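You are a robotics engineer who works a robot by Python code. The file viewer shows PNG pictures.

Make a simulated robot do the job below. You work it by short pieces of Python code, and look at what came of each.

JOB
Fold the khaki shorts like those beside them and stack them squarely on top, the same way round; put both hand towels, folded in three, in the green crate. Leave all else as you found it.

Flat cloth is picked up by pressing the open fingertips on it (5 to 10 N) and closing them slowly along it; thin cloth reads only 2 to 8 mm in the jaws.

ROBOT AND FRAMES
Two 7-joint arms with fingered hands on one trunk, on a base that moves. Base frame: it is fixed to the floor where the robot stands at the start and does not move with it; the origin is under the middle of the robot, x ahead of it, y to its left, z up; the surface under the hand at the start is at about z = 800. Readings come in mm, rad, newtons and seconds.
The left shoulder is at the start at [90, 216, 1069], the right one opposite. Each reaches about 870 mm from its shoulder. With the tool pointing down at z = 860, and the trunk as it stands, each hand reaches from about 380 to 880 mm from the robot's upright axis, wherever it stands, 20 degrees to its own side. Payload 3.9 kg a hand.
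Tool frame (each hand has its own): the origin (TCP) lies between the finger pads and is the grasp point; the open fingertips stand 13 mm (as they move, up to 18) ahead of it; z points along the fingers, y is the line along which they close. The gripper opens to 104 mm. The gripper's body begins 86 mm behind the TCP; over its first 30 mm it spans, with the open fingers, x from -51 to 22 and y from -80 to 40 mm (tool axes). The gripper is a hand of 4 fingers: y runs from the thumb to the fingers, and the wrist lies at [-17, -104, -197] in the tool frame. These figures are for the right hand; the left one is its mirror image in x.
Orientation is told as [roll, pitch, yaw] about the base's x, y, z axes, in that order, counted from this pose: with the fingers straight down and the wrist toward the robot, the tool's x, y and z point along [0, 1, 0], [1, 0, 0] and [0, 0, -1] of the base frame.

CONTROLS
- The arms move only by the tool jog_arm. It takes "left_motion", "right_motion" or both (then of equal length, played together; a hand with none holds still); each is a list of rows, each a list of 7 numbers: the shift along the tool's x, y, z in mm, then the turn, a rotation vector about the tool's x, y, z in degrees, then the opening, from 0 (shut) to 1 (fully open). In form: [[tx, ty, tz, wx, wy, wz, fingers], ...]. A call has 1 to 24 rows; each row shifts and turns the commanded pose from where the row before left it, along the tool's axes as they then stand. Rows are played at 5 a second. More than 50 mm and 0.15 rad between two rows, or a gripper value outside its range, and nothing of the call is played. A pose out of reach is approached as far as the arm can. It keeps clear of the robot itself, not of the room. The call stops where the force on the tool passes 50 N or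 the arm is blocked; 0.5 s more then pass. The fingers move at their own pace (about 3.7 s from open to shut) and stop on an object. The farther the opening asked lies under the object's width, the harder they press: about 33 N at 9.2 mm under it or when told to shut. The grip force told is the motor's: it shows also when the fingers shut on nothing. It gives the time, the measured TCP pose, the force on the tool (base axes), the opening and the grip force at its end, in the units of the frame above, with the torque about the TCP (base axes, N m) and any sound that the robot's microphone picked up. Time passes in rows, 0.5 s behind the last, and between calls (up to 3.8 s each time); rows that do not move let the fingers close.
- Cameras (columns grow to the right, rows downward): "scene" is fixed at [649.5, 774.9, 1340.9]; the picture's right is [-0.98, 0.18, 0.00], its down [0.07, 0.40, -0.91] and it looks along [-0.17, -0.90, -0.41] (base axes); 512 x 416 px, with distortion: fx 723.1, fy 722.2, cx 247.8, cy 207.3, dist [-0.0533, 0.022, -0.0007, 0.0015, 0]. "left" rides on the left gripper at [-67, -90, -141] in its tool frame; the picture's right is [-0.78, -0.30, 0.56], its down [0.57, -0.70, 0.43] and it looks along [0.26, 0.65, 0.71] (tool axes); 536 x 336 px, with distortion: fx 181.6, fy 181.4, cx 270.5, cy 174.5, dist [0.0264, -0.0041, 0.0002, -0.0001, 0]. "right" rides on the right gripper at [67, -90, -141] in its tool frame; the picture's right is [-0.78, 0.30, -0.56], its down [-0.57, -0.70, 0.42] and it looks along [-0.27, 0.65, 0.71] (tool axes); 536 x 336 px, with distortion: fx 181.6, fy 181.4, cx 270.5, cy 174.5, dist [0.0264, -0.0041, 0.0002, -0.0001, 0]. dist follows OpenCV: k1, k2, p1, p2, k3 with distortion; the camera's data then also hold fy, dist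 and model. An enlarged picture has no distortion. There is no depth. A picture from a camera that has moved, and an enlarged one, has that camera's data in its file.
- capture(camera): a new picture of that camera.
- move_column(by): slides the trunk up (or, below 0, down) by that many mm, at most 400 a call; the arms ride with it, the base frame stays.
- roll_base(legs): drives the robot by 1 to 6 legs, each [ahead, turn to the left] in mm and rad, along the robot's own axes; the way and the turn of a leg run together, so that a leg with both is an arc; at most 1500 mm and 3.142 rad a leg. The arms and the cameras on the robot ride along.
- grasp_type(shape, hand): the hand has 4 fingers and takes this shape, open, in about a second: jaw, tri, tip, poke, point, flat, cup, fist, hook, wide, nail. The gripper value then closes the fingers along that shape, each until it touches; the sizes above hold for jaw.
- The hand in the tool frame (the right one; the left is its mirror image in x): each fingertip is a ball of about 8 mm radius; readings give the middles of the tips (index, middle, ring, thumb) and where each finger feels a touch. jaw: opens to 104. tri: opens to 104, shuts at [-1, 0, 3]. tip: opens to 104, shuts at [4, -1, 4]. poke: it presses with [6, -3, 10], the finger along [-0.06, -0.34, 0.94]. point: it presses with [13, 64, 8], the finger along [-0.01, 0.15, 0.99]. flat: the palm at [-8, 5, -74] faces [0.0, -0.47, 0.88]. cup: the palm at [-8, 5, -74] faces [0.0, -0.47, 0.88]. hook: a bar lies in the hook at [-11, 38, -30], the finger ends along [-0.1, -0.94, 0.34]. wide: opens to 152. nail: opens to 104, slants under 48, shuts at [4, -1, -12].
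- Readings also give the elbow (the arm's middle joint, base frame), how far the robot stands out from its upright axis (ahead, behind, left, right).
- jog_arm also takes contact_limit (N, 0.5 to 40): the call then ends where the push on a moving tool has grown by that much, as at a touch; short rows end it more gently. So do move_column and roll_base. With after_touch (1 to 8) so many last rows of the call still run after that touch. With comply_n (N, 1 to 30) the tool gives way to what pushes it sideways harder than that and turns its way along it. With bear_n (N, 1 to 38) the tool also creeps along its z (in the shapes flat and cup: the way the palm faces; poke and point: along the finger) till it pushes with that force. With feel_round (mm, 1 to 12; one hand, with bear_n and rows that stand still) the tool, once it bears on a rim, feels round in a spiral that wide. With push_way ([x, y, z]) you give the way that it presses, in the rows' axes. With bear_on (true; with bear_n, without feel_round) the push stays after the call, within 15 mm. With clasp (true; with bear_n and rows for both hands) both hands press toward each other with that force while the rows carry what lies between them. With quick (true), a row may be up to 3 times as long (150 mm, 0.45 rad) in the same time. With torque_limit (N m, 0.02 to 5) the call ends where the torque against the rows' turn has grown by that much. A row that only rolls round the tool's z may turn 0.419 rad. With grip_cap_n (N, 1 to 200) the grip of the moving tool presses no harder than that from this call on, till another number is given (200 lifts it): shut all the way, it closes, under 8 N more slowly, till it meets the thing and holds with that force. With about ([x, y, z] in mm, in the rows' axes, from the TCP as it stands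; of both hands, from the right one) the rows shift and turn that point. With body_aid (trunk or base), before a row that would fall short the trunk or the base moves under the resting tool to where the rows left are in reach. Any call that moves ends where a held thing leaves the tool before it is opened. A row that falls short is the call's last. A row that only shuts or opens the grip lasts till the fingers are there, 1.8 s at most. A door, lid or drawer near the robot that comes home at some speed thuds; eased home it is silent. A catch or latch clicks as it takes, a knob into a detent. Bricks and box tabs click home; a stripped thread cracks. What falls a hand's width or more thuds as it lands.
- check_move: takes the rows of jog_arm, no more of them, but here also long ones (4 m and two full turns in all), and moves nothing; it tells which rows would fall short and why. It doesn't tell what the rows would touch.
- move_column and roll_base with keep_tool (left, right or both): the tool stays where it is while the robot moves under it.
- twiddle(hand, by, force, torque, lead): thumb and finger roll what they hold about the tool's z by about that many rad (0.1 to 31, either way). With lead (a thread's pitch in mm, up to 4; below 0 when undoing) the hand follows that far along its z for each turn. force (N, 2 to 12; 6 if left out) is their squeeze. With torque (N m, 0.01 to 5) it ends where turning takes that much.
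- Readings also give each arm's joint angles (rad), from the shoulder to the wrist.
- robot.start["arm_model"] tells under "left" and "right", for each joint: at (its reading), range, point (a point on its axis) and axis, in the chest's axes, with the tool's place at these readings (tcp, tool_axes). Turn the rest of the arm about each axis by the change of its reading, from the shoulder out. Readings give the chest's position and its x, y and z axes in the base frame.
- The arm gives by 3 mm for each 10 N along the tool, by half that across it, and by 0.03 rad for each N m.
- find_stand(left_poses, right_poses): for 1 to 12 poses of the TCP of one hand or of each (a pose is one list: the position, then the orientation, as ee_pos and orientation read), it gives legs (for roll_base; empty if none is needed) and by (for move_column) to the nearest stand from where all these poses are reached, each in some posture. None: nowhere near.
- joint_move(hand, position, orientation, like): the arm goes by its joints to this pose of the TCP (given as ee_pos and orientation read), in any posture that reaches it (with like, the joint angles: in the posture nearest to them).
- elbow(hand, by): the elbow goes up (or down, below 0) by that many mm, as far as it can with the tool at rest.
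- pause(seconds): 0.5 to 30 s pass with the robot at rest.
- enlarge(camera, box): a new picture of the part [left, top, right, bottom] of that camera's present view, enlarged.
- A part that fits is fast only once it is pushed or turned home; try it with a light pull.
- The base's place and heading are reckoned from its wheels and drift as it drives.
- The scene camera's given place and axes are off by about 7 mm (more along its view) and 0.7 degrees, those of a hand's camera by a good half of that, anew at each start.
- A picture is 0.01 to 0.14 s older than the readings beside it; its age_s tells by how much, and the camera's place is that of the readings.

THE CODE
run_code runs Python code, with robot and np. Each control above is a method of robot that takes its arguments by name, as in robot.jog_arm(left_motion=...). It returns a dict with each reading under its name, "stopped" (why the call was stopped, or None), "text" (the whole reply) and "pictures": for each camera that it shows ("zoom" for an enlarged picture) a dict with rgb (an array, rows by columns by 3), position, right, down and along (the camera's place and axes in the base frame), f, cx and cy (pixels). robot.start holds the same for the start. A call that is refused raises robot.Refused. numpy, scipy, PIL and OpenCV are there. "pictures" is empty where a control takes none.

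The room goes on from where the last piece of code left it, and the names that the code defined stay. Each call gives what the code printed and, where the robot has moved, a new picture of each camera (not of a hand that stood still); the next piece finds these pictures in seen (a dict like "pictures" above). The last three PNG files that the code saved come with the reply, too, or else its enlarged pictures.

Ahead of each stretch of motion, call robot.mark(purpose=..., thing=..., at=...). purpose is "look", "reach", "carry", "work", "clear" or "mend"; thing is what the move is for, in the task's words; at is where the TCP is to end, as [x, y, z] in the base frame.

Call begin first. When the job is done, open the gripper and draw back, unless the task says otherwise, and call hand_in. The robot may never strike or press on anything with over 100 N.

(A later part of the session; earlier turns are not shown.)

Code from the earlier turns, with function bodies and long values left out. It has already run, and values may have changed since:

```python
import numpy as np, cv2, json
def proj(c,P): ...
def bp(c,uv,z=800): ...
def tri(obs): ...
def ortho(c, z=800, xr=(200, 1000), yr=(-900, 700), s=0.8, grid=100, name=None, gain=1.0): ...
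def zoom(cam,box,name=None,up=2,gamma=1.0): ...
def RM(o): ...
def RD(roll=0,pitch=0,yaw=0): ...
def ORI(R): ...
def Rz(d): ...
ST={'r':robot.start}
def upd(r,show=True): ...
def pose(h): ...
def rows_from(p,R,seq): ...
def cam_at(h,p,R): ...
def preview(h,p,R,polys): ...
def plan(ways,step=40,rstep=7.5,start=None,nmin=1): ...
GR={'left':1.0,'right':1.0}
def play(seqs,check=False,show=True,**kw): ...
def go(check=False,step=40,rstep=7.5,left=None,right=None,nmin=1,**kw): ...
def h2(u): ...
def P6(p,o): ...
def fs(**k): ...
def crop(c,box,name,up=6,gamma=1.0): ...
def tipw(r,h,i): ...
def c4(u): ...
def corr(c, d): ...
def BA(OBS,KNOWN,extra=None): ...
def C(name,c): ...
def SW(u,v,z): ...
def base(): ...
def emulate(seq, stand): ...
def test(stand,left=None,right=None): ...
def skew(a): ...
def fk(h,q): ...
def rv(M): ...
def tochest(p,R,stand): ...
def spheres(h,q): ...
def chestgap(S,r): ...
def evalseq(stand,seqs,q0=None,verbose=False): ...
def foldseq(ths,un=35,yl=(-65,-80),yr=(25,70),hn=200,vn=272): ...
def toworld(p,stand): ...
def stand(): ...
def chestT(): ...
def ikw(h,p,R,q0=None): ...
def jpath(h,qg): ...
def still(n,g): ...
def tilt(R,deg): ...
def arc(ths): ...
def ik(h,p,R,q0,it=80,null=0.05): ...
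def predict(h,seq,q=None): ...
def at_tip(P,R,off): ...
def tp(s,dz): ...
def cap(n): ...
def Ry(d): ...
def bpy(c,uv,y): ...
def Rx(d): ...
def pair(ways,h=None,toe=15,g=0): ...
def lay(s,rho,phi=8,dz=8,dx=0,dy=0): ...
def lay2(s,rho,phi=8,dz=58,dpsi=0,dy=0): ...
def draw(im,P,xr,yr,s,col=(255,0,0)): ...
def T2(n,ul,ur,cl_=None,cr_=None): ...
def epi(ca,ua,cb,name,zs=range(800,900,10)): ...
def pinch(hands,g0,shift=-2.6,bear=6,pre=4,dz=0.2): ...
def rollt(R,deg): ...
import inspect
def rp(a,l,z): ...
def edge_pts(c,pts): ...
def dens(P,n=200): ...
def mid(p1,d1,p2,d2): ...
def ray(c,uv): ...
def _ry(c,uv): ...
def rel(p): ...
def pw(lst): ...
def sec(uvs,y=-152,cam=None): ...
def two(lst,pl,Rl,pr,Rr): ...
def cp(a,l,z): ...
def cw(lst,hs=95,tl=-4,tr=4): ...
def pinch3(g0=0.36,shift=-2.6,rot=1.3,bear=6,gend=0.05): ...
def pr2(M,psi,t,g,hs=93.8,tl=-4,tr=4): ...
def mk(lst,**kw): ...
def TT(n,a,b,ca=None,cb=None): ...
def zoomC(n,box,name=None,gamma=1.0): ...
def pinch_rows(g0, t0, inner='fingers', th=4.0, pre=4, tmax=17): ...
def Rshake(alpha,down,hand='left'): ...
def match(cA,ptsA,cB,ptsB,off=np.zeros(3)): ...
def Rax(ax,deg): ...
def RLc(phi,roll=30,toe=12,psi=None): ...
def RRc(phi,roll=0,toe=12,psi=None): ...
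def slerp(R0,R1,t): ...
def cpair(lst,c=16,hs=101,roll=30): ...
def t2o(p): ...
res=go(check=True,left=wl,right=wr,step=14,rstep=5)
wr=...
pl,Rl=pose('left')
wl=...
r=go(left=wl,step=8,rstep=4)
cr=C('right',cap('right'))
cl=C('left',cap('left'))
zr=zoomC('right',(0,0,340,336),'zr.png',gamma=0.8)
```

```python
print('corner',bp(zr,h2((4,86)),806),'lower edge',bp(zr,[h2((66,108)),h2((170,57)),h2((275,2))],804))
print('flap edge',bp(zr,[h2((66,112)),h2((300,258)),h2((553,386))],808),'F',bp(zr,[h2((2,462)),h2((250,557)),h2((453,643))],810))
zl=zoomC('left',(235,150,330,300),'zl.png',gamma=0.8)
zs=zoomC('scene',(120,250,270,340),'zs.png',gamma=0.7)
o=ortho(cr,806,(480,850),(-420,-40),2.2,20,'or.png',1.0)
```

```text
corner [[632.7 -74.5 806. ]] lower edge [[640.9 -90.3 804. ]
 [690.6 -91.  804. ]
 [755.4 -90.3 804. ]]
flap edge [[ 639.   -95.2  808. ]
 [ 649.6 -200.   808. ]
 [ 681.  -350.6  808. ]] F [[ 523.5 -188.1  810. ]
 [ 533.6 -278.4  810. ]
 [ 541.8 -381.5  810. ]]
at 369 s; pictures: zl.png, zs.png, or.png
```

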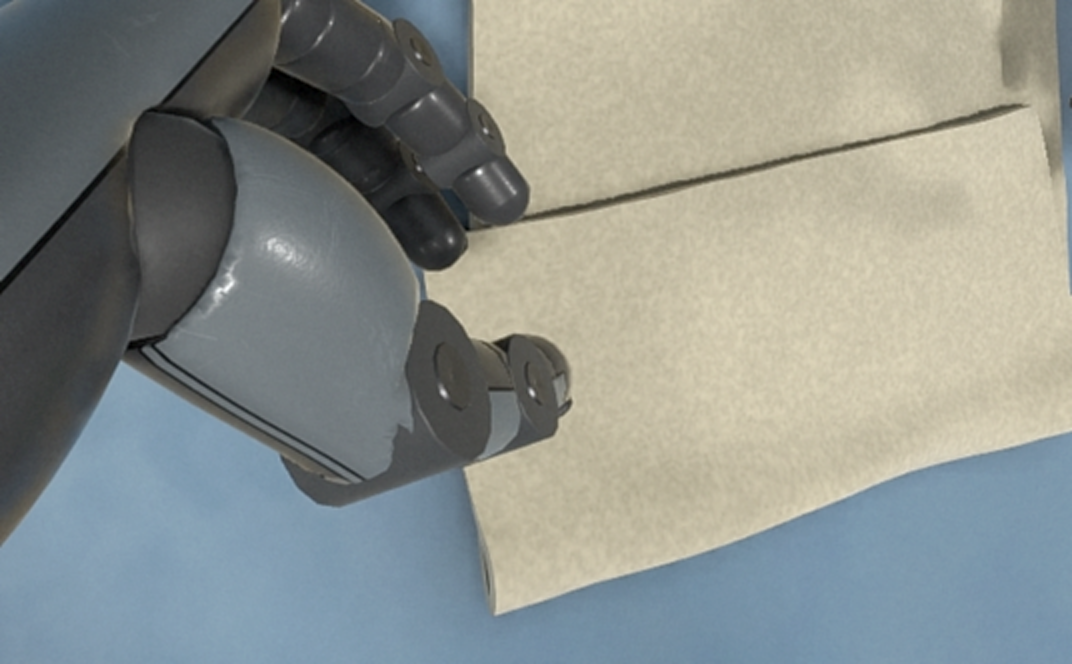

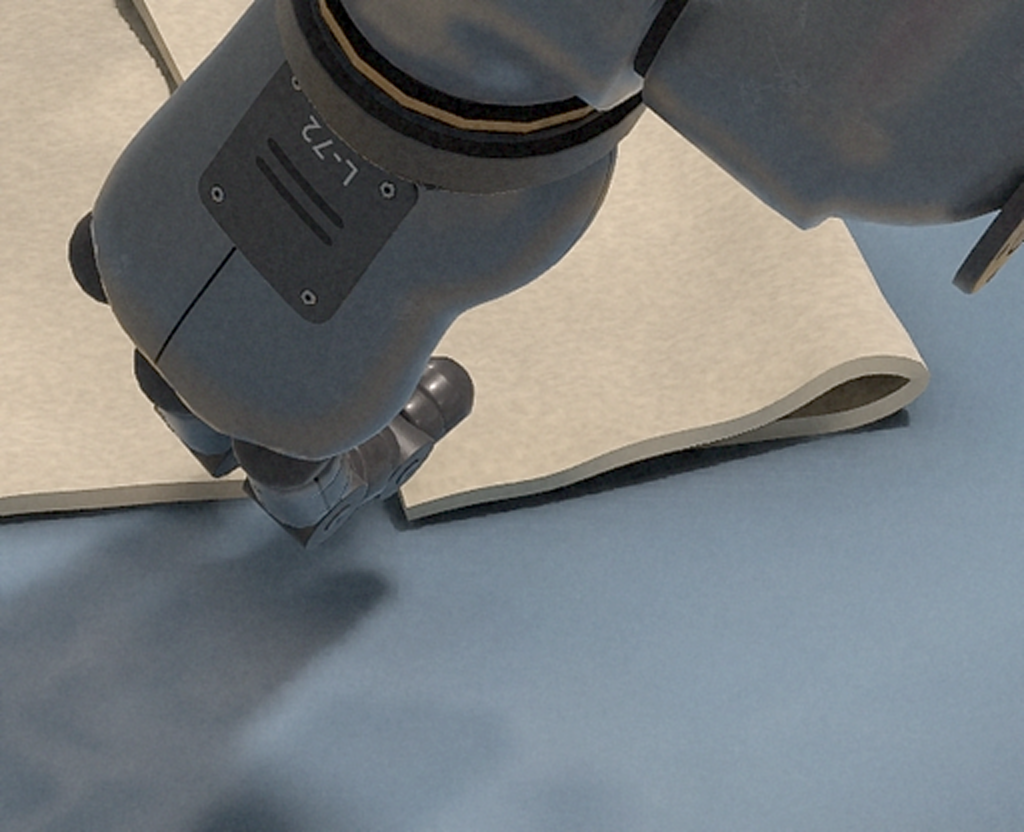

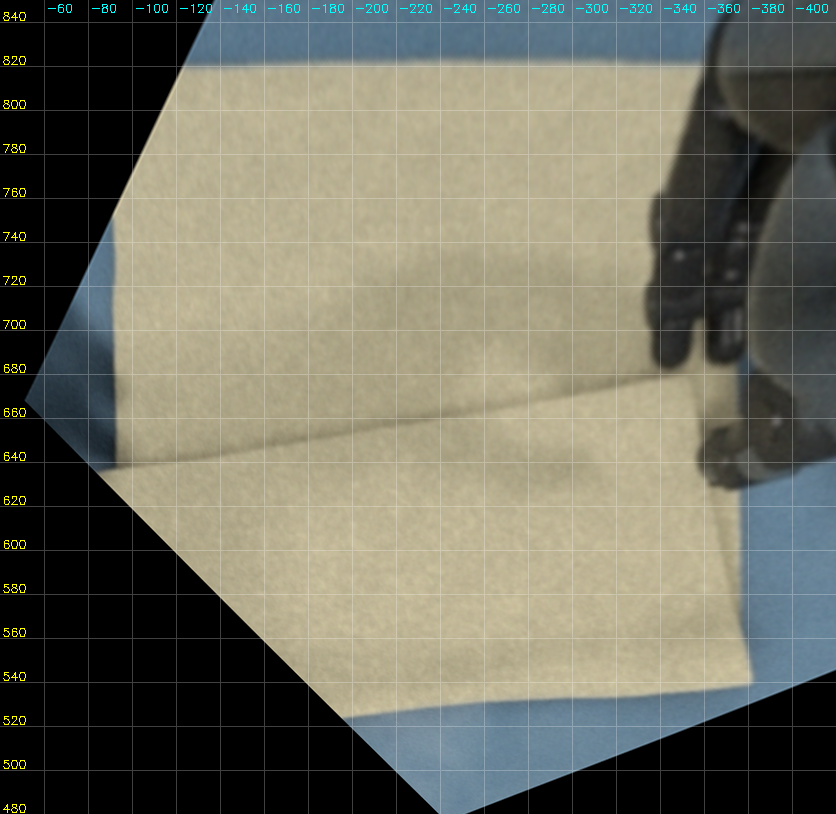

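```python
pl,Rl=pose('left'); pr,Rr=pose('right')
RI=tilt(RD(0,0,0),12); offI=np.array([-8.5,21.5,4.0])
PI=np.array([620,-83,818.])-RI@offI
RF=tilt(RD(0,0,1),3)
wl=[(np.array([612,-70,862.]),slerp(Rl,RI,0.6),0.26),(PI+[0,0,14],RI,0.26),(PI,RI,0.26)]
wr=[(np.array([760,-343,858.]),slerp(Rr,RF,0.6),0.33),(np.array([808,-342,836.]),RF,0.36),(np.array([809,-342,817.5]),RF,0.36)]
res=go(check=True,left=wl,right=wr,step=24,rstep=7)
if 'short' not in str(res):
    robot.mark(purpose="reach", thing="cream hand towel, flap corner and far corner", at=PI.round().tolist())
    r=go(left=wl,right=wr,step=24,rstep=7)
    for h in ('left','right'):
        p,R=pose(h); print(h,(np.array(r[h+'_fingertips'])@R.T+p).round(0).tolist())
    cs=C('scene',cap('scene')); cr=C('right',cap('right')); cl=C('left',cap('left'))
    zl=zoomC('left',(220,120,380,280),'zl.png',gamma=0.8)
    zs=zoomC('scene',(20,170,270,340),'zs.png',gamma=0.7)
    o=ortho(cr,804,(700,880),(-420,-200),3.5,20,'or.png',1.0)
```

```text
10 rows; left hand would fall short: row 6, 7, 8, 9 (row 6: joint 3, 7 at its end (1 is at the shoulder); short by 5.0 mm and 0.122 rad; another posture of the arm reaches the last pose; with body_aid the robot looks for a place from which the rows are in reach)
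left fingertips at the last pose, as now bent (base frame): [[619.0, -83.0, 818.0], [619.0, -63.0, 818.0], [620.0, -43.0, 822.0], [577.0, -74.0, 828.0]]
right fingertips at the last pose, as now bent (base frame): [[831.0, -332.0, 813.0], [831.0, -352.0, 813.0], [832.0, -372.0, 817.0], [786.0, -342.0, 817.0]]
at 369 s; pictures: scene
```

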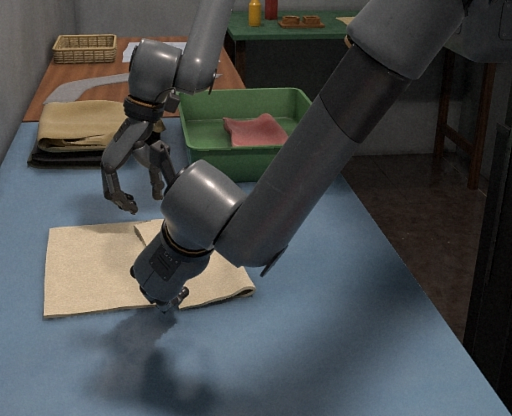

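```python
r=ST['r']; print(r['left_joint angles'],r['left_elbow'],r['right_joint angles'])
print([j['range'] for j in robot.start['arm_model']['left']['joints']] if 'joints' in robot.start['arm_model']['left'] else robot.start['arm_model']['left'].keys())
RFl=tilt(RD(0,0,-3),3)
for yaw,t,n in [(0,12,24),(-15,12,24),(-15,6,24),(0,4,24),(15,8,24),(-30,8,24),(0,12,12)]:
    RI=tilt(RD(0,0,yaw),t); PI=np.array([620,-83,818.])-RI@offI
    wl=[(np.array([612,-70,862.]),slerp(Rl,RI,0.6),0.26),(PI+[0,0,14],RI,0.26),(PI,RI,0.26)]
    s=plan(dict(left=wl),step=n,rstep=7*n/24)
    import io,contextlib
    with contextlib.redirect_stdout(io.StringIO()) as f: res=go(check=True,left=wl,step=n,rstep=7*n/24)
    print(yaw,t,n,f.getvalue().split('left fingertips')[0][:200].strip())
```

```text
[1.311, 1.154, -2.243, 1.471, 0.115, 0.517, 2.978] [403.8, 170.9, 1293.1] [1.342, 0.724, -1.826, 1.607, 1.119, -0.819, 1.278]
dict_keys(['at', 'range', 'point', 'axis', 'slides', 'tcp', 'tool_axes'])
0 12 24 10 rows; left hand would fall short: row 6, 7, 8, 9 (row 6: joint 3, 7 at its end (1 is at the shoulder); short by 5.0 mm and 0.122 rad; another posture of the arm reaches the last pose; with body_aid
-15 12 24 11 rows; left hand would fall short: row 8, 9, 10 (row 8: joint 3, 7 at its end (1 is at the shoulder); short by 4.0 mm and 0.087 rad; another posture of the arm reaches the last pose; with body_aid t
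-15 6 24 11 rows; every row is in reach
0 4 24 10 rows; every row is in reach
15 8 24 9 rows; left hand would fall short: row 4, 5, 6, 7, 8 (row 4: joint 3, 7 at its end (1 is at the shoulder); short by 2.0 mm and 0.052 rad; another posture of the arm reaches the last pose; with body_a
-30 8 24 12 rows; every row is in reach
0 12 12 19 rows; every row is in reach
at 369 s; pictures: scene
```

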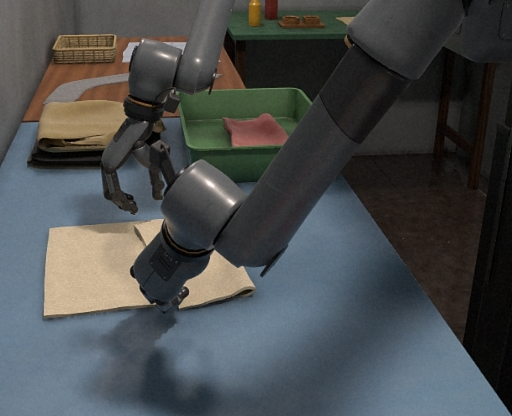

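```python
import types
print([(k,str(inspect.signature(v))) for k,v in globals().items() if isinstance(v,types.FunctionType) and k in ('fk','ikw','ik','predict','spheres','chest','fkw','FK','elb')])
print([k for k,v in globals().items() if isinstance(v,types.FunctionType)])
m=robot.start['arm_model']['left']; print(np.round(m['range'],2).tolist(), np.round(m['at'],2))
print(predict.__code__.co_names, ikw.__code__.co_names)
```

```text
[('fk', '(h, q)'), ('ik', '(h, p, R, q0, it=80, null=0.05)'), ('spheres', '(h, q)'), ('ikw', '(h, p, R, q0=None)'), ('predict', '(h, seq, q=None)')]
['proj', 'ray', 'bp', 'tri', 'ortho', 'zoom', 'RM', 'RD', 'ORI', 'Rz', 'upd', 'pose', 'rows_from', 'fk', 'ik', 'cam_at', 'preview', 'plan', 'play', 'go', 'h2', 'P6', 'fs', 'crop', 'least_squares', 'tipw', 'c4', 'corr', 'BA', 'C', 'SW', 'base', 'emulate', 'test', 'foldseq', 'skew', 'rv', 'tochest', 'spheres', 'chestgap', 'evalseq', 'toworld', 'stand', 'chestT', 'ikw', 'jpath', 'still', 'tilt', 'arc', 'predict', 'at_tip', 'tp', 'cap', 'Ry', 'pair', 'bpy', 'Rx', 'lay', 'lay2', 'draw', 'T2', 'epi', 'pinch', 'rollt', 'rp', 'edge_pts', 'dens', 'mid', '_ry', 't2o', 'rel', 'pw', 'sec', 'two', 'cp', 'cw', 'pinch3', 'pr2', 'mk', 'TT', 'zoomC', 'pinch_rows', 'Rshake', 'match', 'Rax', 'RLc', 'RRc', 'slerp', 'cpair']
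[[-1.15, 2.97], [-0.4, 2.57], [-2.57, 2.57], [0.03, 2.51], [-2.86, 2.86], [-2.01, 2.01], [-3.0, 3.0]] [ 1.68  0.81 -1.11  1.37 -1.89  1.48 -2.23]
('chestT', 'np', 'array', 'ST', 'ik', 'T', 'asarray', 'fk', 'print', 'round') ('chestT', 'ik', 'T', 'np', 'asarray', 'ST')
at 369 s; pictures: none, as the robot has not moved
```

```python
q0=np.array(ST['r']['left_joint angles'])
print(fk('left',q0)[0] if isinstance(fk('left',q0),tuple) else fk('left',q0)); print(chestT())
for yaw,t in [(0,12),(-15,6),(0,4)]:
    RI=tilt(RD(0,0,yaw),t); PI=np.array([620,-83,818.])-RI@offI
    out=ikw('left',PI+[0,0,20],RI,np.array([1.2,0.75,-1.7,1.6,-1.0,-0.8,1.4])); print(yaw,t,out)
out=ikw('left',np.array([805,-123,830.]),RFl,np.array([1.2,0.75,-1.7,1.6,-1.0,-0.8,1.4])); print(out)
out=ikw('left',pl,Rl,np.array([1.2,0.75,-1.7,1.6,-2.5,-0.5,0])); print('same pose other branch',out)
```

```text
[ 525.11644648  203.68448461 -407.91888851]
(array([  95.1, -246.1, 1286.9]), array([[ 9.985e-01,  5.500e-02,  2.000e-04],
       [-5.500e-02,  9.985e-01,  0.000e+00],
       [-2.000e-04,  0.000e+00,  1.000e+00]]))
0 12 (array([ 0.73982633,  1.1612614 , -1.41295397,  2.00608302,  0.51547453,
       -0.97836698,  1.44115246]), np.float64(0.018624422656352346))
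-15 6 (array([ 0.81954777,  1.24432376, -1.57977519,  2.00279987,  0.34664213,
       -0.71546758,  1.38022291]), np.float64(0.0178942178976724))
0 4 (array([ 0.64412457,  1.16936079, -1.40380541,  2.02554395,  0.24410918,
       -0.95900227,  1.57363118]), np.float64(0.020654920335674103))
(array([ 1.01810634,  0.65177488, -1.49812783,  1.14549138,  0.71995584,
       -0.68786291,  1.18700826]), np.float64(0.016818840620862113))
same pose other branch (array([ 1.62749582,  0.85711707, -2.53115098,  1.33751688, -2.66641808,
       -0.62251913, -0.13122431]), np.float64(0.15128826596508338))
at 369 s; pictures: none, as the robot has not moved
```

```python
RI=tilt(RD(0,0,-3),10); PI=np.array([620,-83,818.])-RI@offI
Pj=PI+[0,0,55]
qt,err=ikw('left',Pj,RI,np.array([0.8,1.15,-1.45,2.0,0.45,-0.9,1.5])); print(qt.round(2),err)
cT,cR=chestT()
for s in np.linspace(0,1,11):
    q=q0+(qt-q0)*s; o=fk('left',q); p=cT+cR@o[0]; R=cR@o[1]
    low=min((p+R@np.array(v))[2] for v in [(-8,22,4),(30,22,0),(35,60,-35),(0,-22,3),(35,45,-80)])
    print(round(s,1),p.round(0),np.degrees(ORI(R)).round(0),round(low-10))
```

```text
[ 0.76  1.24 -1.39  2.1   0.53 -0.98  1.4 ] 0.026148296239406413
0.0 [631. -72. 879.] [-49.  43.   4.] 825
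0.1 [637. -88. 872.] [-48.  36.   4.] 825
0.2 [ 643. -101.  867.] [-46.  29.   4.] 828
0.3 [ 647. -110.  864.] [-42.  23.   4.] 827
0.4 [ 649. -115.  862.] [-38.  18.   5.] 828
0.5 [ 649. -116.  861.] [-33.  14.   5.] 830
0.6 [ 645. -114.  861.] [-27.  10.   4.] 834
0.7 [ 639. -108.  863.] [-21.   9.   3.] 839
0.8 [629. -99. 867.] [-14.   8.   2.] 847
0.9 [616. -87. 873.] [-7.  8. -0.] 856
1.0 [600. -73. 881.] [-0. 10. -3.] 863
at 369 s; pictures: none, as the robot has not moved
```

```python
robot.mark(purpose="reach", thing="cream hand towel, flap corner and far corner", at=PI.round().tolist())
r=robot.joint_move(hand='left',position=Pj.tolist(),orientation=[float(x) for x in ORI(RI)],like=qt.tolist()); upd(r); print(r['left_joint angles'])
pl,Rl=pose('left'); pr,Rr=pose('right')
wl=[(PI+[0,0,36],RI,0.26),(PI+[0,0,14],RI,0.26),(PI,RI,0.26)]
wr=[(np.array([760,-343,858.]),slerp(Rr,RF,0.6),0.33),(np.array([808,-342,836.]),RF,0.36),(np.array([809,-342,817.5]),RF,0.36)]
res=go(check=True,left=wl,right=wr,step=24,rstep=7)
if 'short' not in str(res):
    r=go(left=wl,right=wr,step=24,rstep=7)
    for h in ('left','right'):
        p,R=pose(h); print(h,(np.array(r[h+'_fingertips'])@R.T+p).round(0).tolist())
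    cs=C('scene',cap('scene')); cr=C('right',cap('right')); cl=C('left',cap('left'))
    zl=zoomC('left',(220,120,380,280),'zl.png',gamma=0.8)
    zs=zoomC('scene',(20,170,270,340),'zs.png',gamma=0.7)
    o=ortho(cr,804,(700,880),(-420,-200),3.5,20,'or.png',1.0)
```

```text
t 371.6 stopped: None
  left [599.6, -73.9, 881.0] [0.0, 10.1, -2.8] F [0.3, -0.2, 0.2] w 26.5 gf 0.0
  right [660.3, -343.4, 859.5] [1.5, 20.4, 5.1] F [0.0, 0.7, -0.2] w 28.5 gf 0.2
[0.714, 1.227, -1.335, 2.101, 0.527, -1.002, 1.377]
8 rows; every row is in reach
left fingertips at the last pose, as now bent (base frame): [[620.0, -83.0, 818.0], [621.0, -63.0, 818.0], [624.0, -43.0, 822.0], [578.0, -72.0, 826.0]]
right fingertips at the last pose, as now bent (base frame): [[830.0, -332.0, 814.0], [831.0, -352.0, 814.0], [831.0, -372.0, 817.0], [786.0, -342.0, 817.0]]
t 373.7 stopped: None
  left [599.8, -73.3, 825.0] [-0.1, 10.2, -3.3] F [0.3, -0.1, 0.0] w 26.5 gf 0.0
  right [808.8, -340.5, 818.7] [0.1, 2.7, 1.2] F [0.1, 0.2, 0.1] w 36.7 gf 0.1
left [[619.0, -83.0, 817.0], [620.0, -63.0, 818.0], [623.0, -43.0, 820.0], [577.0, -72.0, 826.0]]
right [[835.0, -331.0, 813.0], [835.0, -352.0, 813.0], [835.0, -372.0, 818.0], [782.0, -342.0, 817.0]]
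at 374 s; pictures: scene, right, left, zl.png, zs.png, or.png
```

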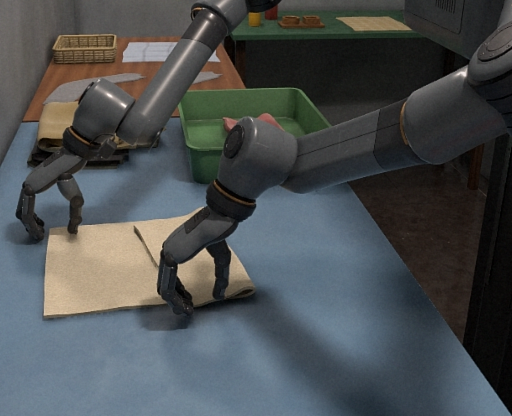

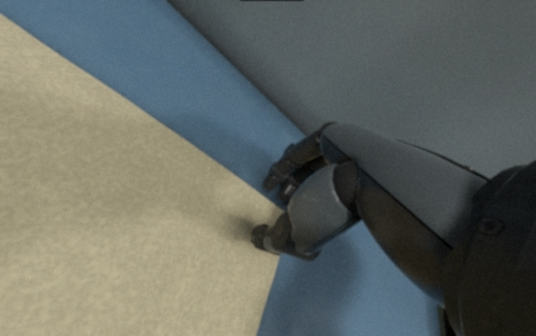

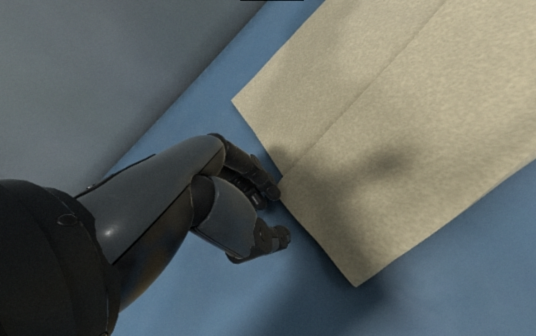

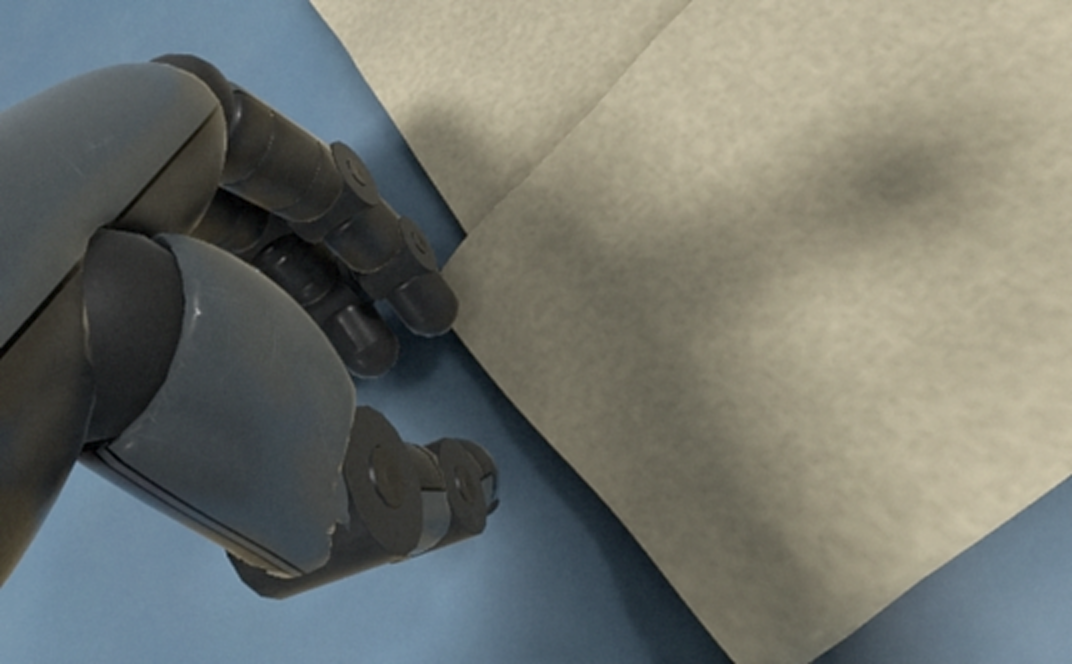

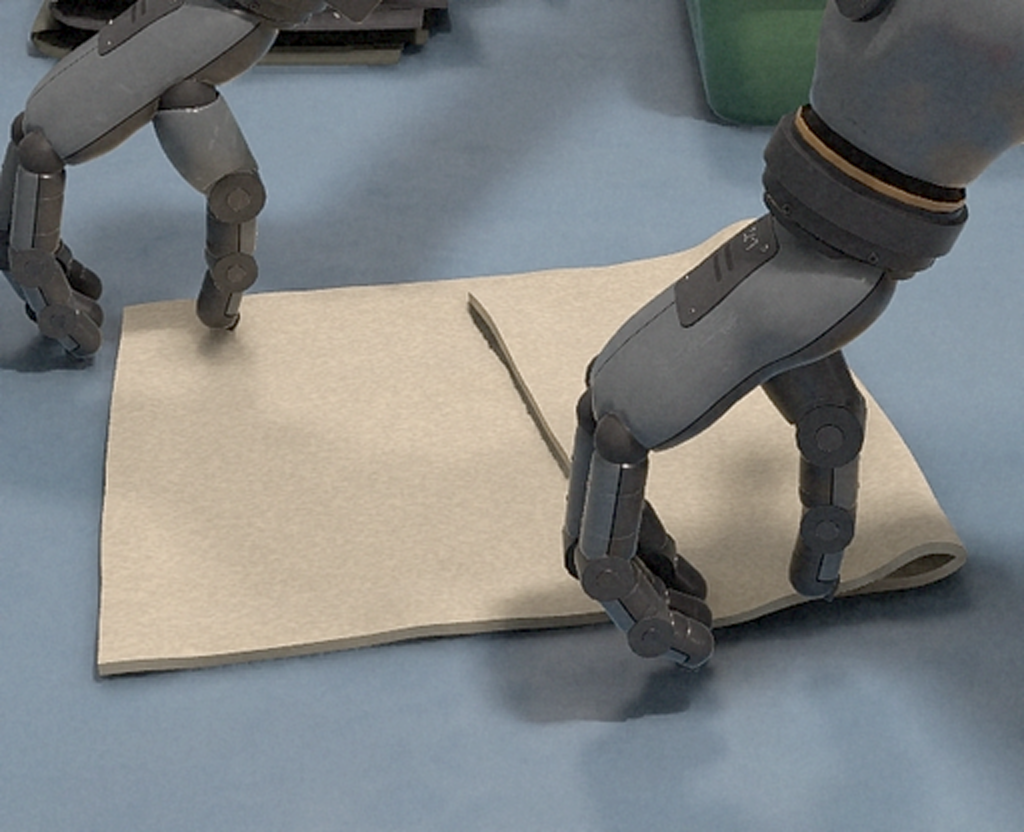

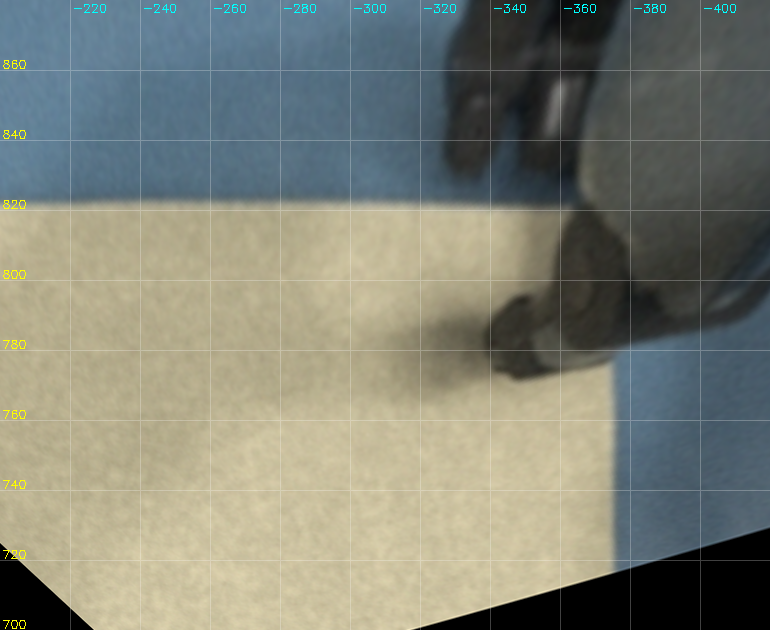

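```python
e=bp(zl,[h2(u) for u in [(467,235),(441,272),(452,330),(500,390),(600,497)]],807); print(e)
pl,Rl=pose('left')
dy=float(np.clip((e[2][1]-6)-(-83),-8,2)); print('dy',dy)
r=go(left=[(pl+[0,dy,-2.5],Rl,0.26)],right=[(pose('right')[0]+[0,0,-2],pose('right')[1],0.36)],step=10)
pl,Rl=pose('left')
d=Rl.T@np.array([4.2,-0.5,0])
L=[[0,0,0.2,0,0,0,0.26]]*3+[[float(d[0]),float(d[1]),float(d[2]),0,0,0,0.26]]*6
Rr_=[[0,0,0.2,0,0,0,0.36]]*3+[[0,0,0,0,0,0,0.36]]*6
robot.mark(purpose="work", thing="cream hand towel, flap corner", at=(pl+[25,-3,-4]).round().tolist())
r=robot.jog_arm(left_motion=L,right_motion=Rr_,bear_n=3); upd(r)
cs=C('scene',cap('scene')); cr=C('right',cap('right')); cl=C('left',cap('left'))
zs=zoomC('scene',(20,170,270,340),'zs.png',gamma=0.7)
o=ortho(cl,806,(480,850),(-420,-40),2.2,20,'ol.png',1.0)
```

```text
[[637.9 -99.2 807. ]
 [633.9 -87.6 807. ]
 [618.3 -82.2 807. ]
 [597.6 -85.2 807. ]
 [564.6 -92.6 807. ]]
dy -5.200000000000003
t 374.2 stopped: None
  left [600.2, -78.4, 823.6] [-0.1, 10.1, -3.3] F [0.8, 0.6, -0.1] w 26.5 gf 0.0
  right [808.8, -340.6, 816.5] [0.1, 2.7, 1.2] F [0.2, 0.2, 1.1] w 36.7 gf 0.0
t 376.5 stopped: None
  left [623.8, -82.5, 816.4] [-0.2, 9.9, -3.3] F [-1.1, 0.3, 4.2] w 26.9 gf 0.0
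  right [808.7, -340.8, 816.0] [0.1, 2.5, 1.2] F [0.3, -0.2, 3.6] w 38.2 gf 0.0
at 377 s; pictures: scene, left, zs.png, ol.png
```

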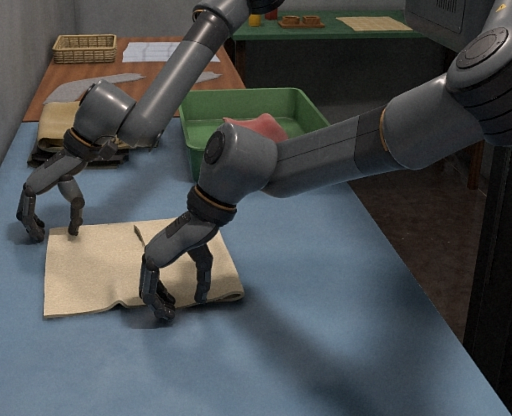

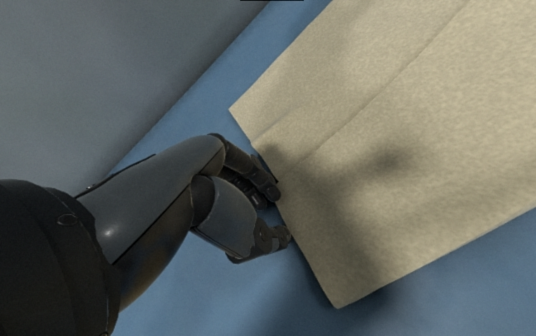

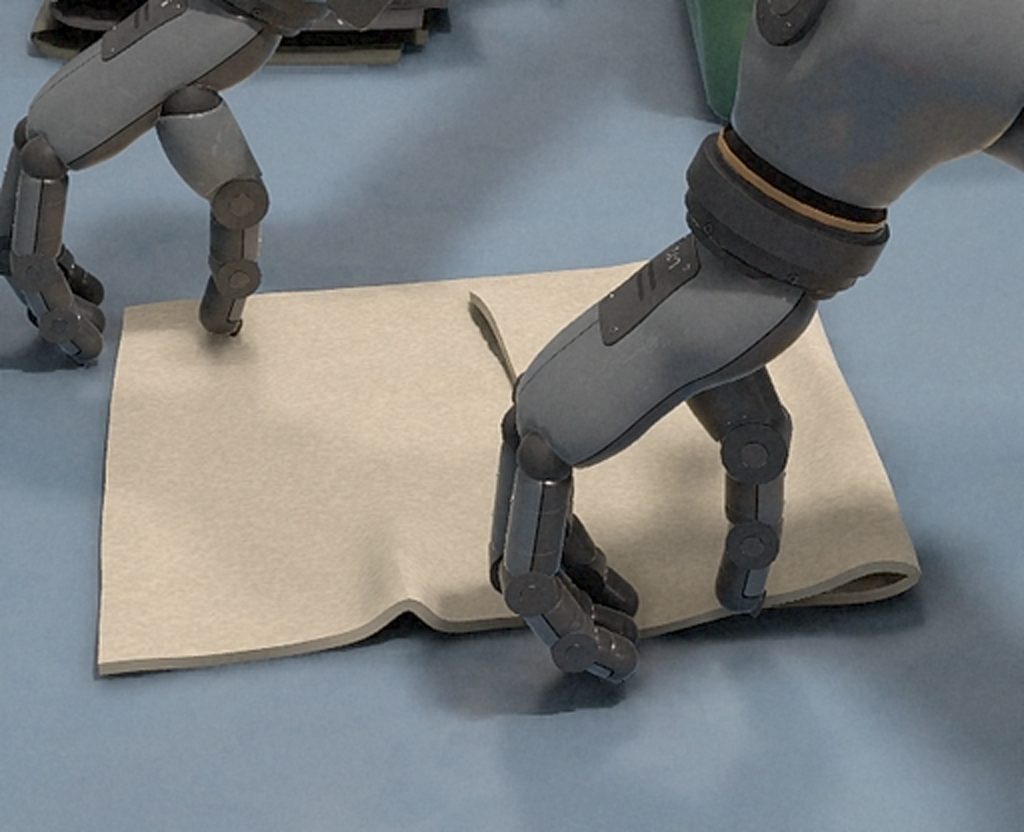

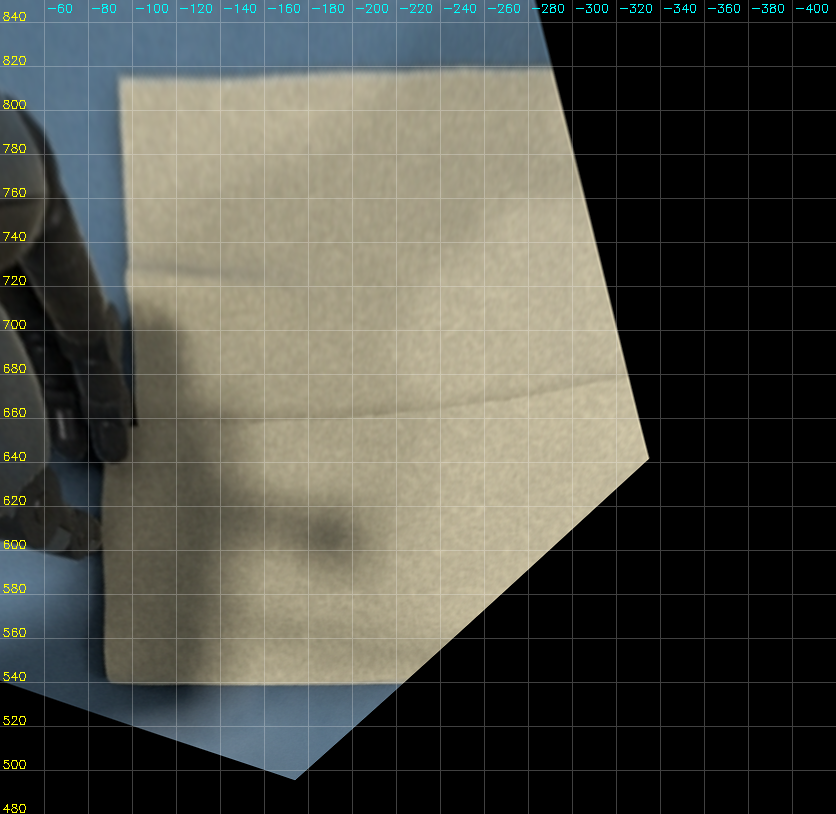

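```python
pl,Rl=pose('left')
RFl=tilt(RD(0,0,0),3)
robot.mark(purpose="reach", thing="cream hand towel, far corners", at=[803,-125,815])
wl=[(pl+[2,0,18],Rl,0.28),(np.array([710,-105,862.]),slerp(Rl,RFl,0.5),0.34),(np.array([800,-125,838.]),RFl,0.36),(np.array([803,-125,819.]),RFl,0.36)]
r=go(left=wl,step=28)
cs=C('scene',cap('scene')); cl=C('left',cap('left'))
p,R=pose('left'); print((np.array(r['left_fingertips'])@R.T+p).round(0).tolist())
o=ortho(cl,804,(700,880),(-260,-60),3.5,20,'ol.png',1.0)
zs=zoomC('scene',(0,170,270,340),'zs.png',gamma=0.7)
```

```text
t 379.6 stopped: None
  left [803.0, -123.1, 815.4] [0.3, 2.9, 0.2] F [0.3, 0.2, 0.2] w 37.1 gf 0.1
  right [809.0, -340.6, 816.3] [0.1, 2.6, 1.2] F [-0.5, -0.1, 5.0] w 36.7 gf 0.0
[[829.0, -132.0, 811.0], [829.0, -113.0, 811.0], [829.0, -91.0, 814.0], [776.0, -123.0, 814.0]]
at 380 s; pictures: scene, left, ol.png, zs.png
```

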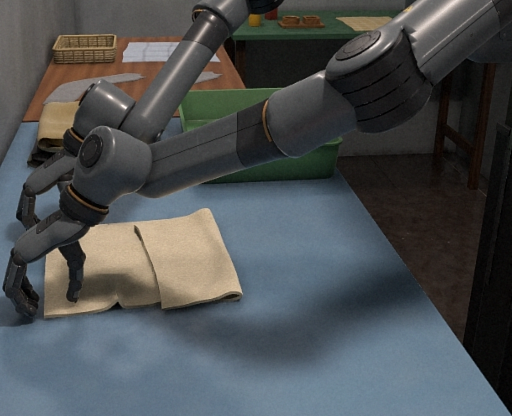

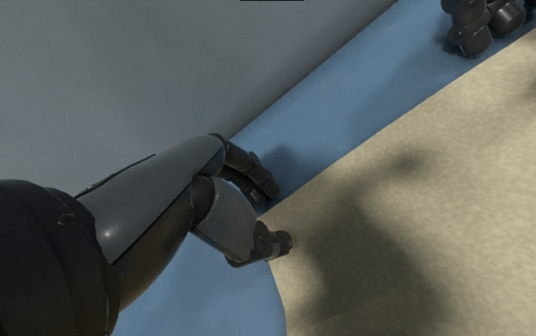

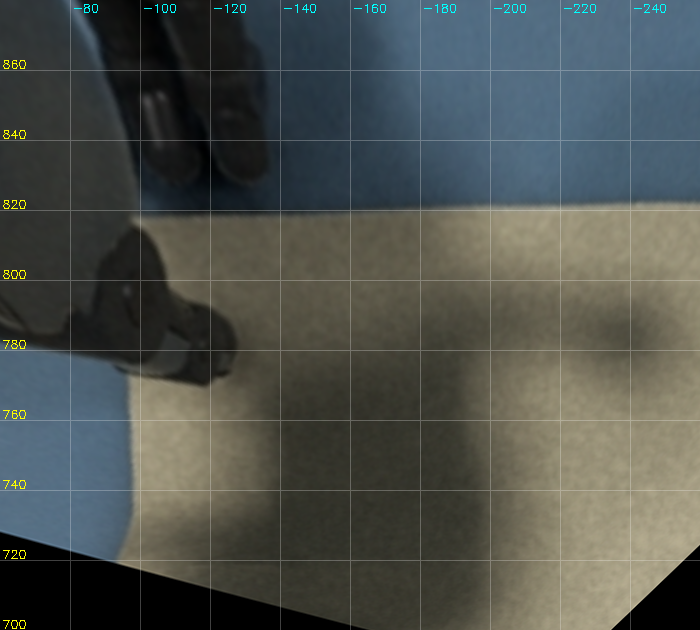

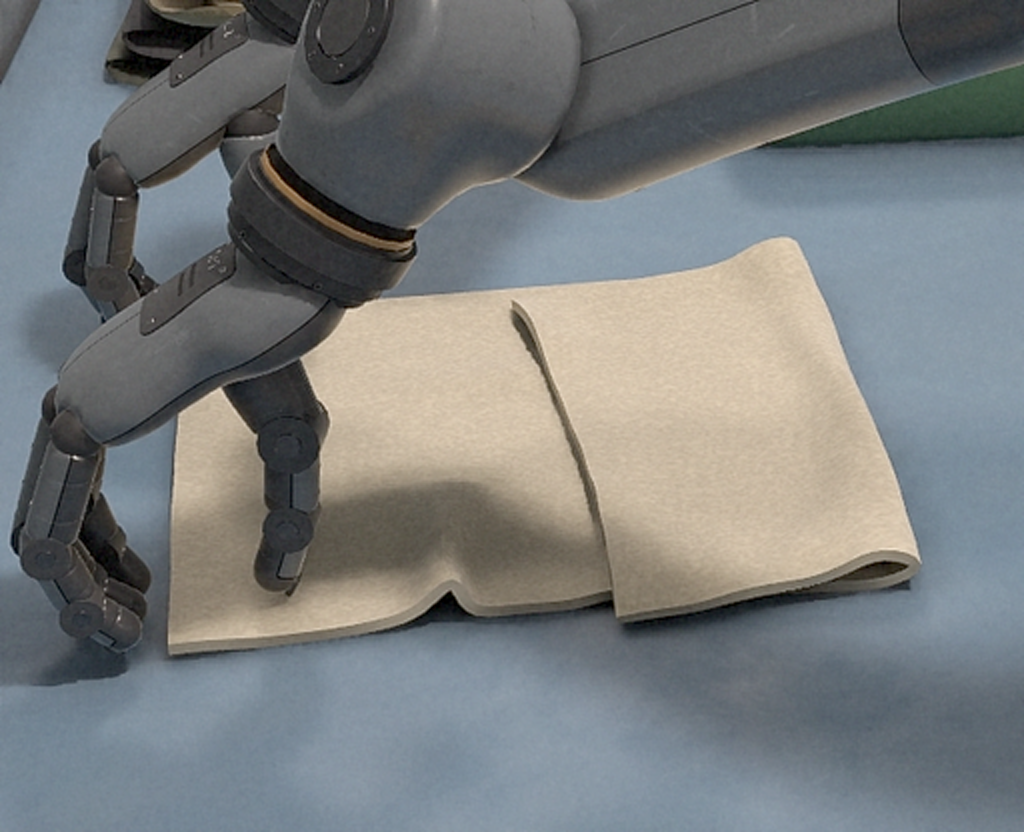

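```python
rows=pinch_rows(0.36,3,inner='thumb',th=4,tmax=10,pre=3)
robot.mark(purpose="work", thing="cream hand towel, far corners", at=[789,-232,814])
r=robot.jog_arm(left_motion=rows,right_motion=rows,bear_n=6); upd(r); GR['left']=GR['right']=0.0; print(r['left_fingertips'],r['right_fingertips'])
cs=C('scene',cap('scene')); cr=C('right',cap('right')); cl=C('left',cap('left'))
zs=zoomC('scene',(0,190,180,336),'zs.png',gamma=0.7)
zl=zoomC('left',(200,0,536,270),'zl.png',gamma=0.7)
zr=zoomC('right',(0,0,340,270),'zr.png',gamma=0.7)
```

```text
t 382.5 stopped: None
  left [790.1, -123.9, 810.5] [0.1, 5.2, 0.2] F [2.5, -0.5, 6.2] w 11.3 gf 33.1
  right [795.5, -341.2, 815.7] [0.1, 4.8, 1.0] F [2.8, 0.2, 6.8] w 7.4 gf 32.9
[[-7.9, 12.0, 3.3], [10.8, 14.1, 3.8], [28.9, 8.4, -0.1], [-0.5, -4.4, -1.6]] [[8.2, 12.1, 4.5], [-11.1, 12.1, 4.3], [-29.4, 6.0, 0.9], [2.4, -4.0, -0.6]]
at 382 s; pictures: scene, right, left, zs.png, zl.png, zr.png
```

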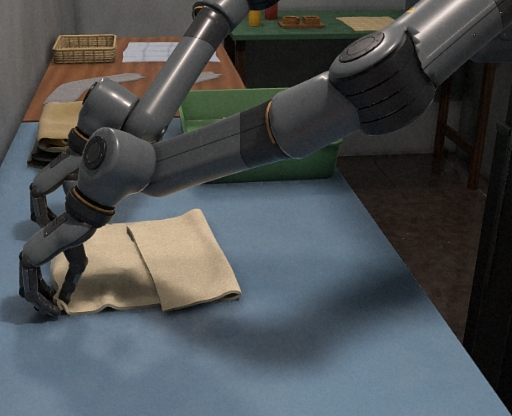

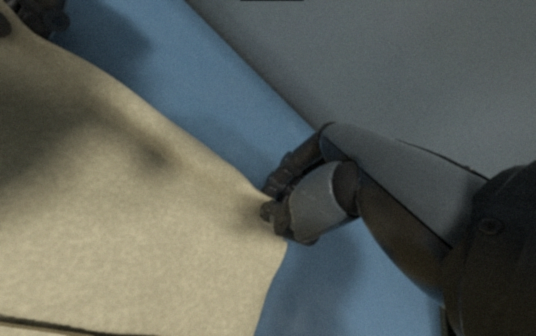

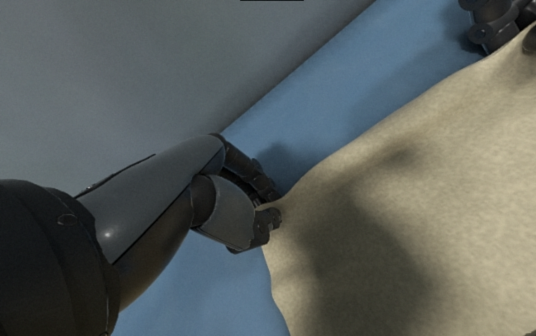

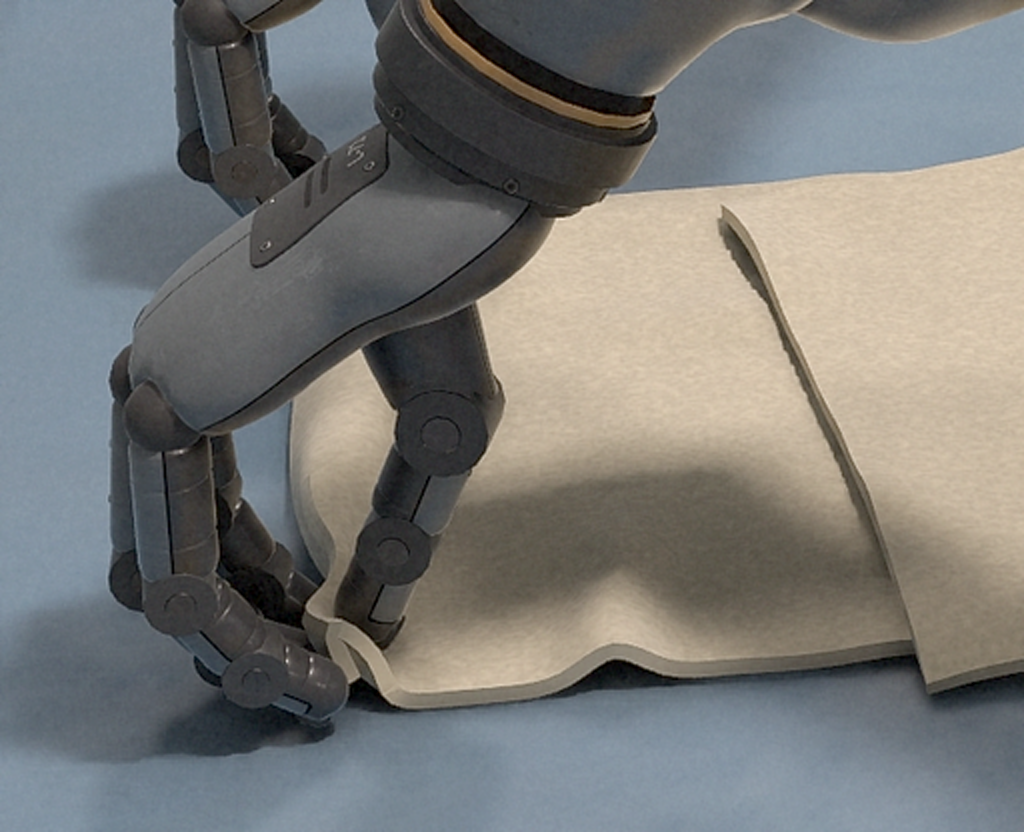

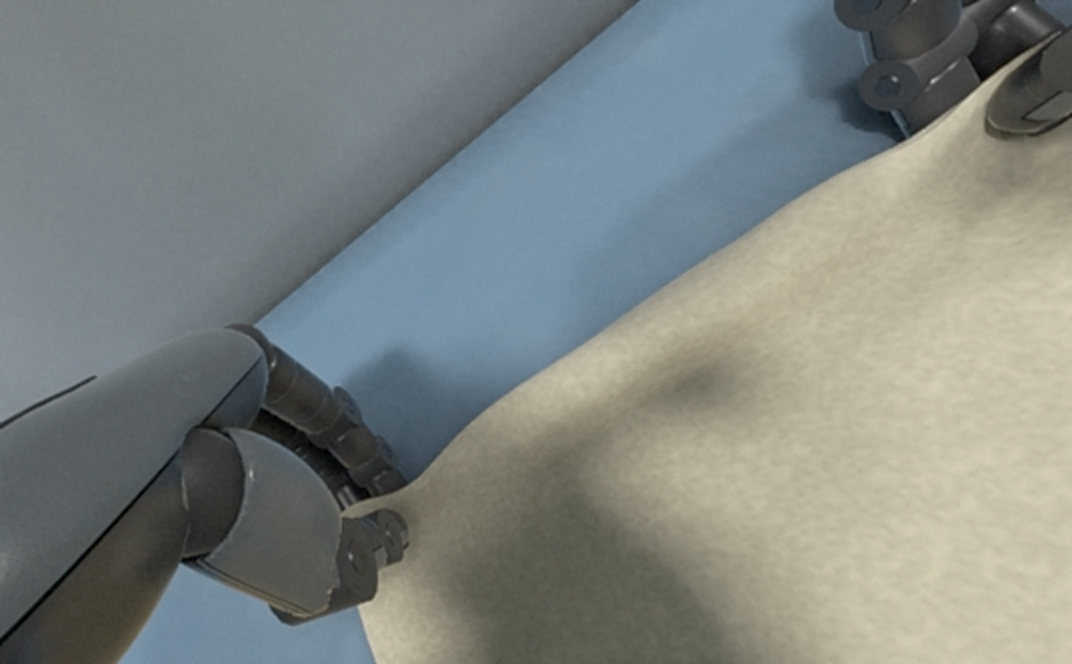

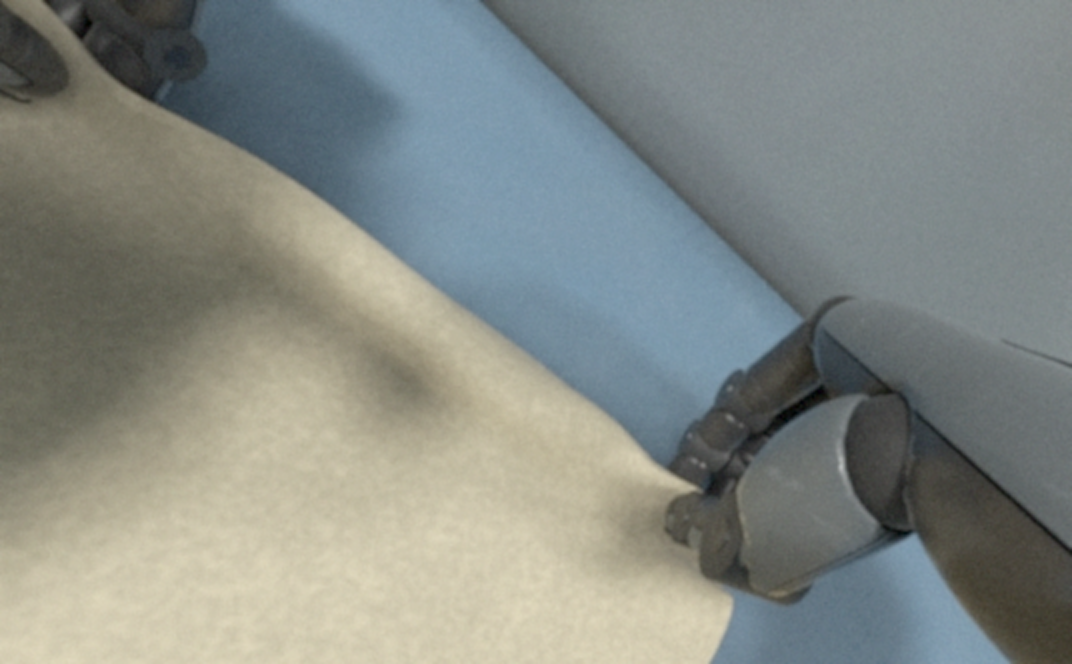

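```python
pl,Rl=pose('left'); pr,Rr=pose('right')
def Rp(phi,yaw): return tilt(RD(0,0,yaw),-phi)
wl=[(np.array([786,-124.5,835.]),Rp(-4,0),0),(np.array([765,-125,862.]),Rp(2,-1),0),(np.array([728,-124,882.]),Rp(12,-3),0),(np.array([676,-123,891.]),Rp(24,-5),0),(np.array([618,-122,877.]),Rp(36,-7),0),(np.array([572,-121,848.]),Rp(46,-8),0)]
wr=[(np.array([792,-340.5,837.]),Rp(-4,1),0),(np.array([772,-340,863.]),Rp(2,3),0),(np.array([737,-339,882.]),Rp(12,6),0),(np.array([688,-338,891.]),Rp(24,9),0),(np.array([632,-336,877.]),Rp(36,12),0),(np.array([588,-335,849.]),Rp(46,14),0)]
res=go(check=True,left=wl,right=wr,step=18,rstep=5)
if 'short' not in str(res):
    robot.mark(purpose="work", thing="cream hand towel, second fold", at=[580,-228,848])
    r=go(left=wl,right=wr,step=18,rstep=5); print(r['left_fingertips'],r['right_fingertips'],r['left_joint angles'],r['right_joint angles'])
    cs=C('scene',cap('scene')); cr=C('right',cap('right')); cl=C('left',cap('left'))
    zs=zoomC('scene',(100,180,300,342),'zs.png',gamma=0.7)
    zl=zoomC('left',(200,0,536,300),'zl.png',gamma=0.7)
    zr=zoomC('right',(0,0,340,300),'zr.png',gamma=0.7)
```

```text
15 rows; every row is in reach
left fingertips at the last pose, as now bent (base frame): [[580.0, -130.0, 854.0], [584.0, -111.0, 854.0], [580.0, -92.0, 853.0], [567.0, -121.0, 845.0]]
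right fingertips at the last pose, as now bent (base frame): [[596.0, -325.0, 854.0], [600.0, -344.0, 854.0], [599.0, -364.0, 852.0], [583.0, -335.0, 846.0]]
t 386.0 stopped: None
  left [571.1, -120.6, 846.3] [-0.1, -45.1, -8.0] F [1.0, 0.2, 1.0] w 5.1 gf 32.6
  right [586.5, -335.1, 848.6] [0.5, -45.4, 13.9] F [0.4, 0.3, 0.2] w 4.7 gf 32.8
[[-8.4, 14.0, 5.1], [10.7, 13.6, 5.9], [30.4, 5.6, 0.7], [-0.6, -1.9, -0.4]] [[7.7, 14.0, 5.1], [-11.1, 12.1, 4.3], [-29.6, 5.0, 1.6], [2.4, -3.0, -0.7]] [0.194, 0.953, -1.299, 1.712, -1.302, -1.056, 2.295] [0.71, 0.84, -1.806, 1.63, -1.101, -1.152, 2.412]
at 387 s; pictures: scene, right, left, zs.png, zl.png, zr.png
```

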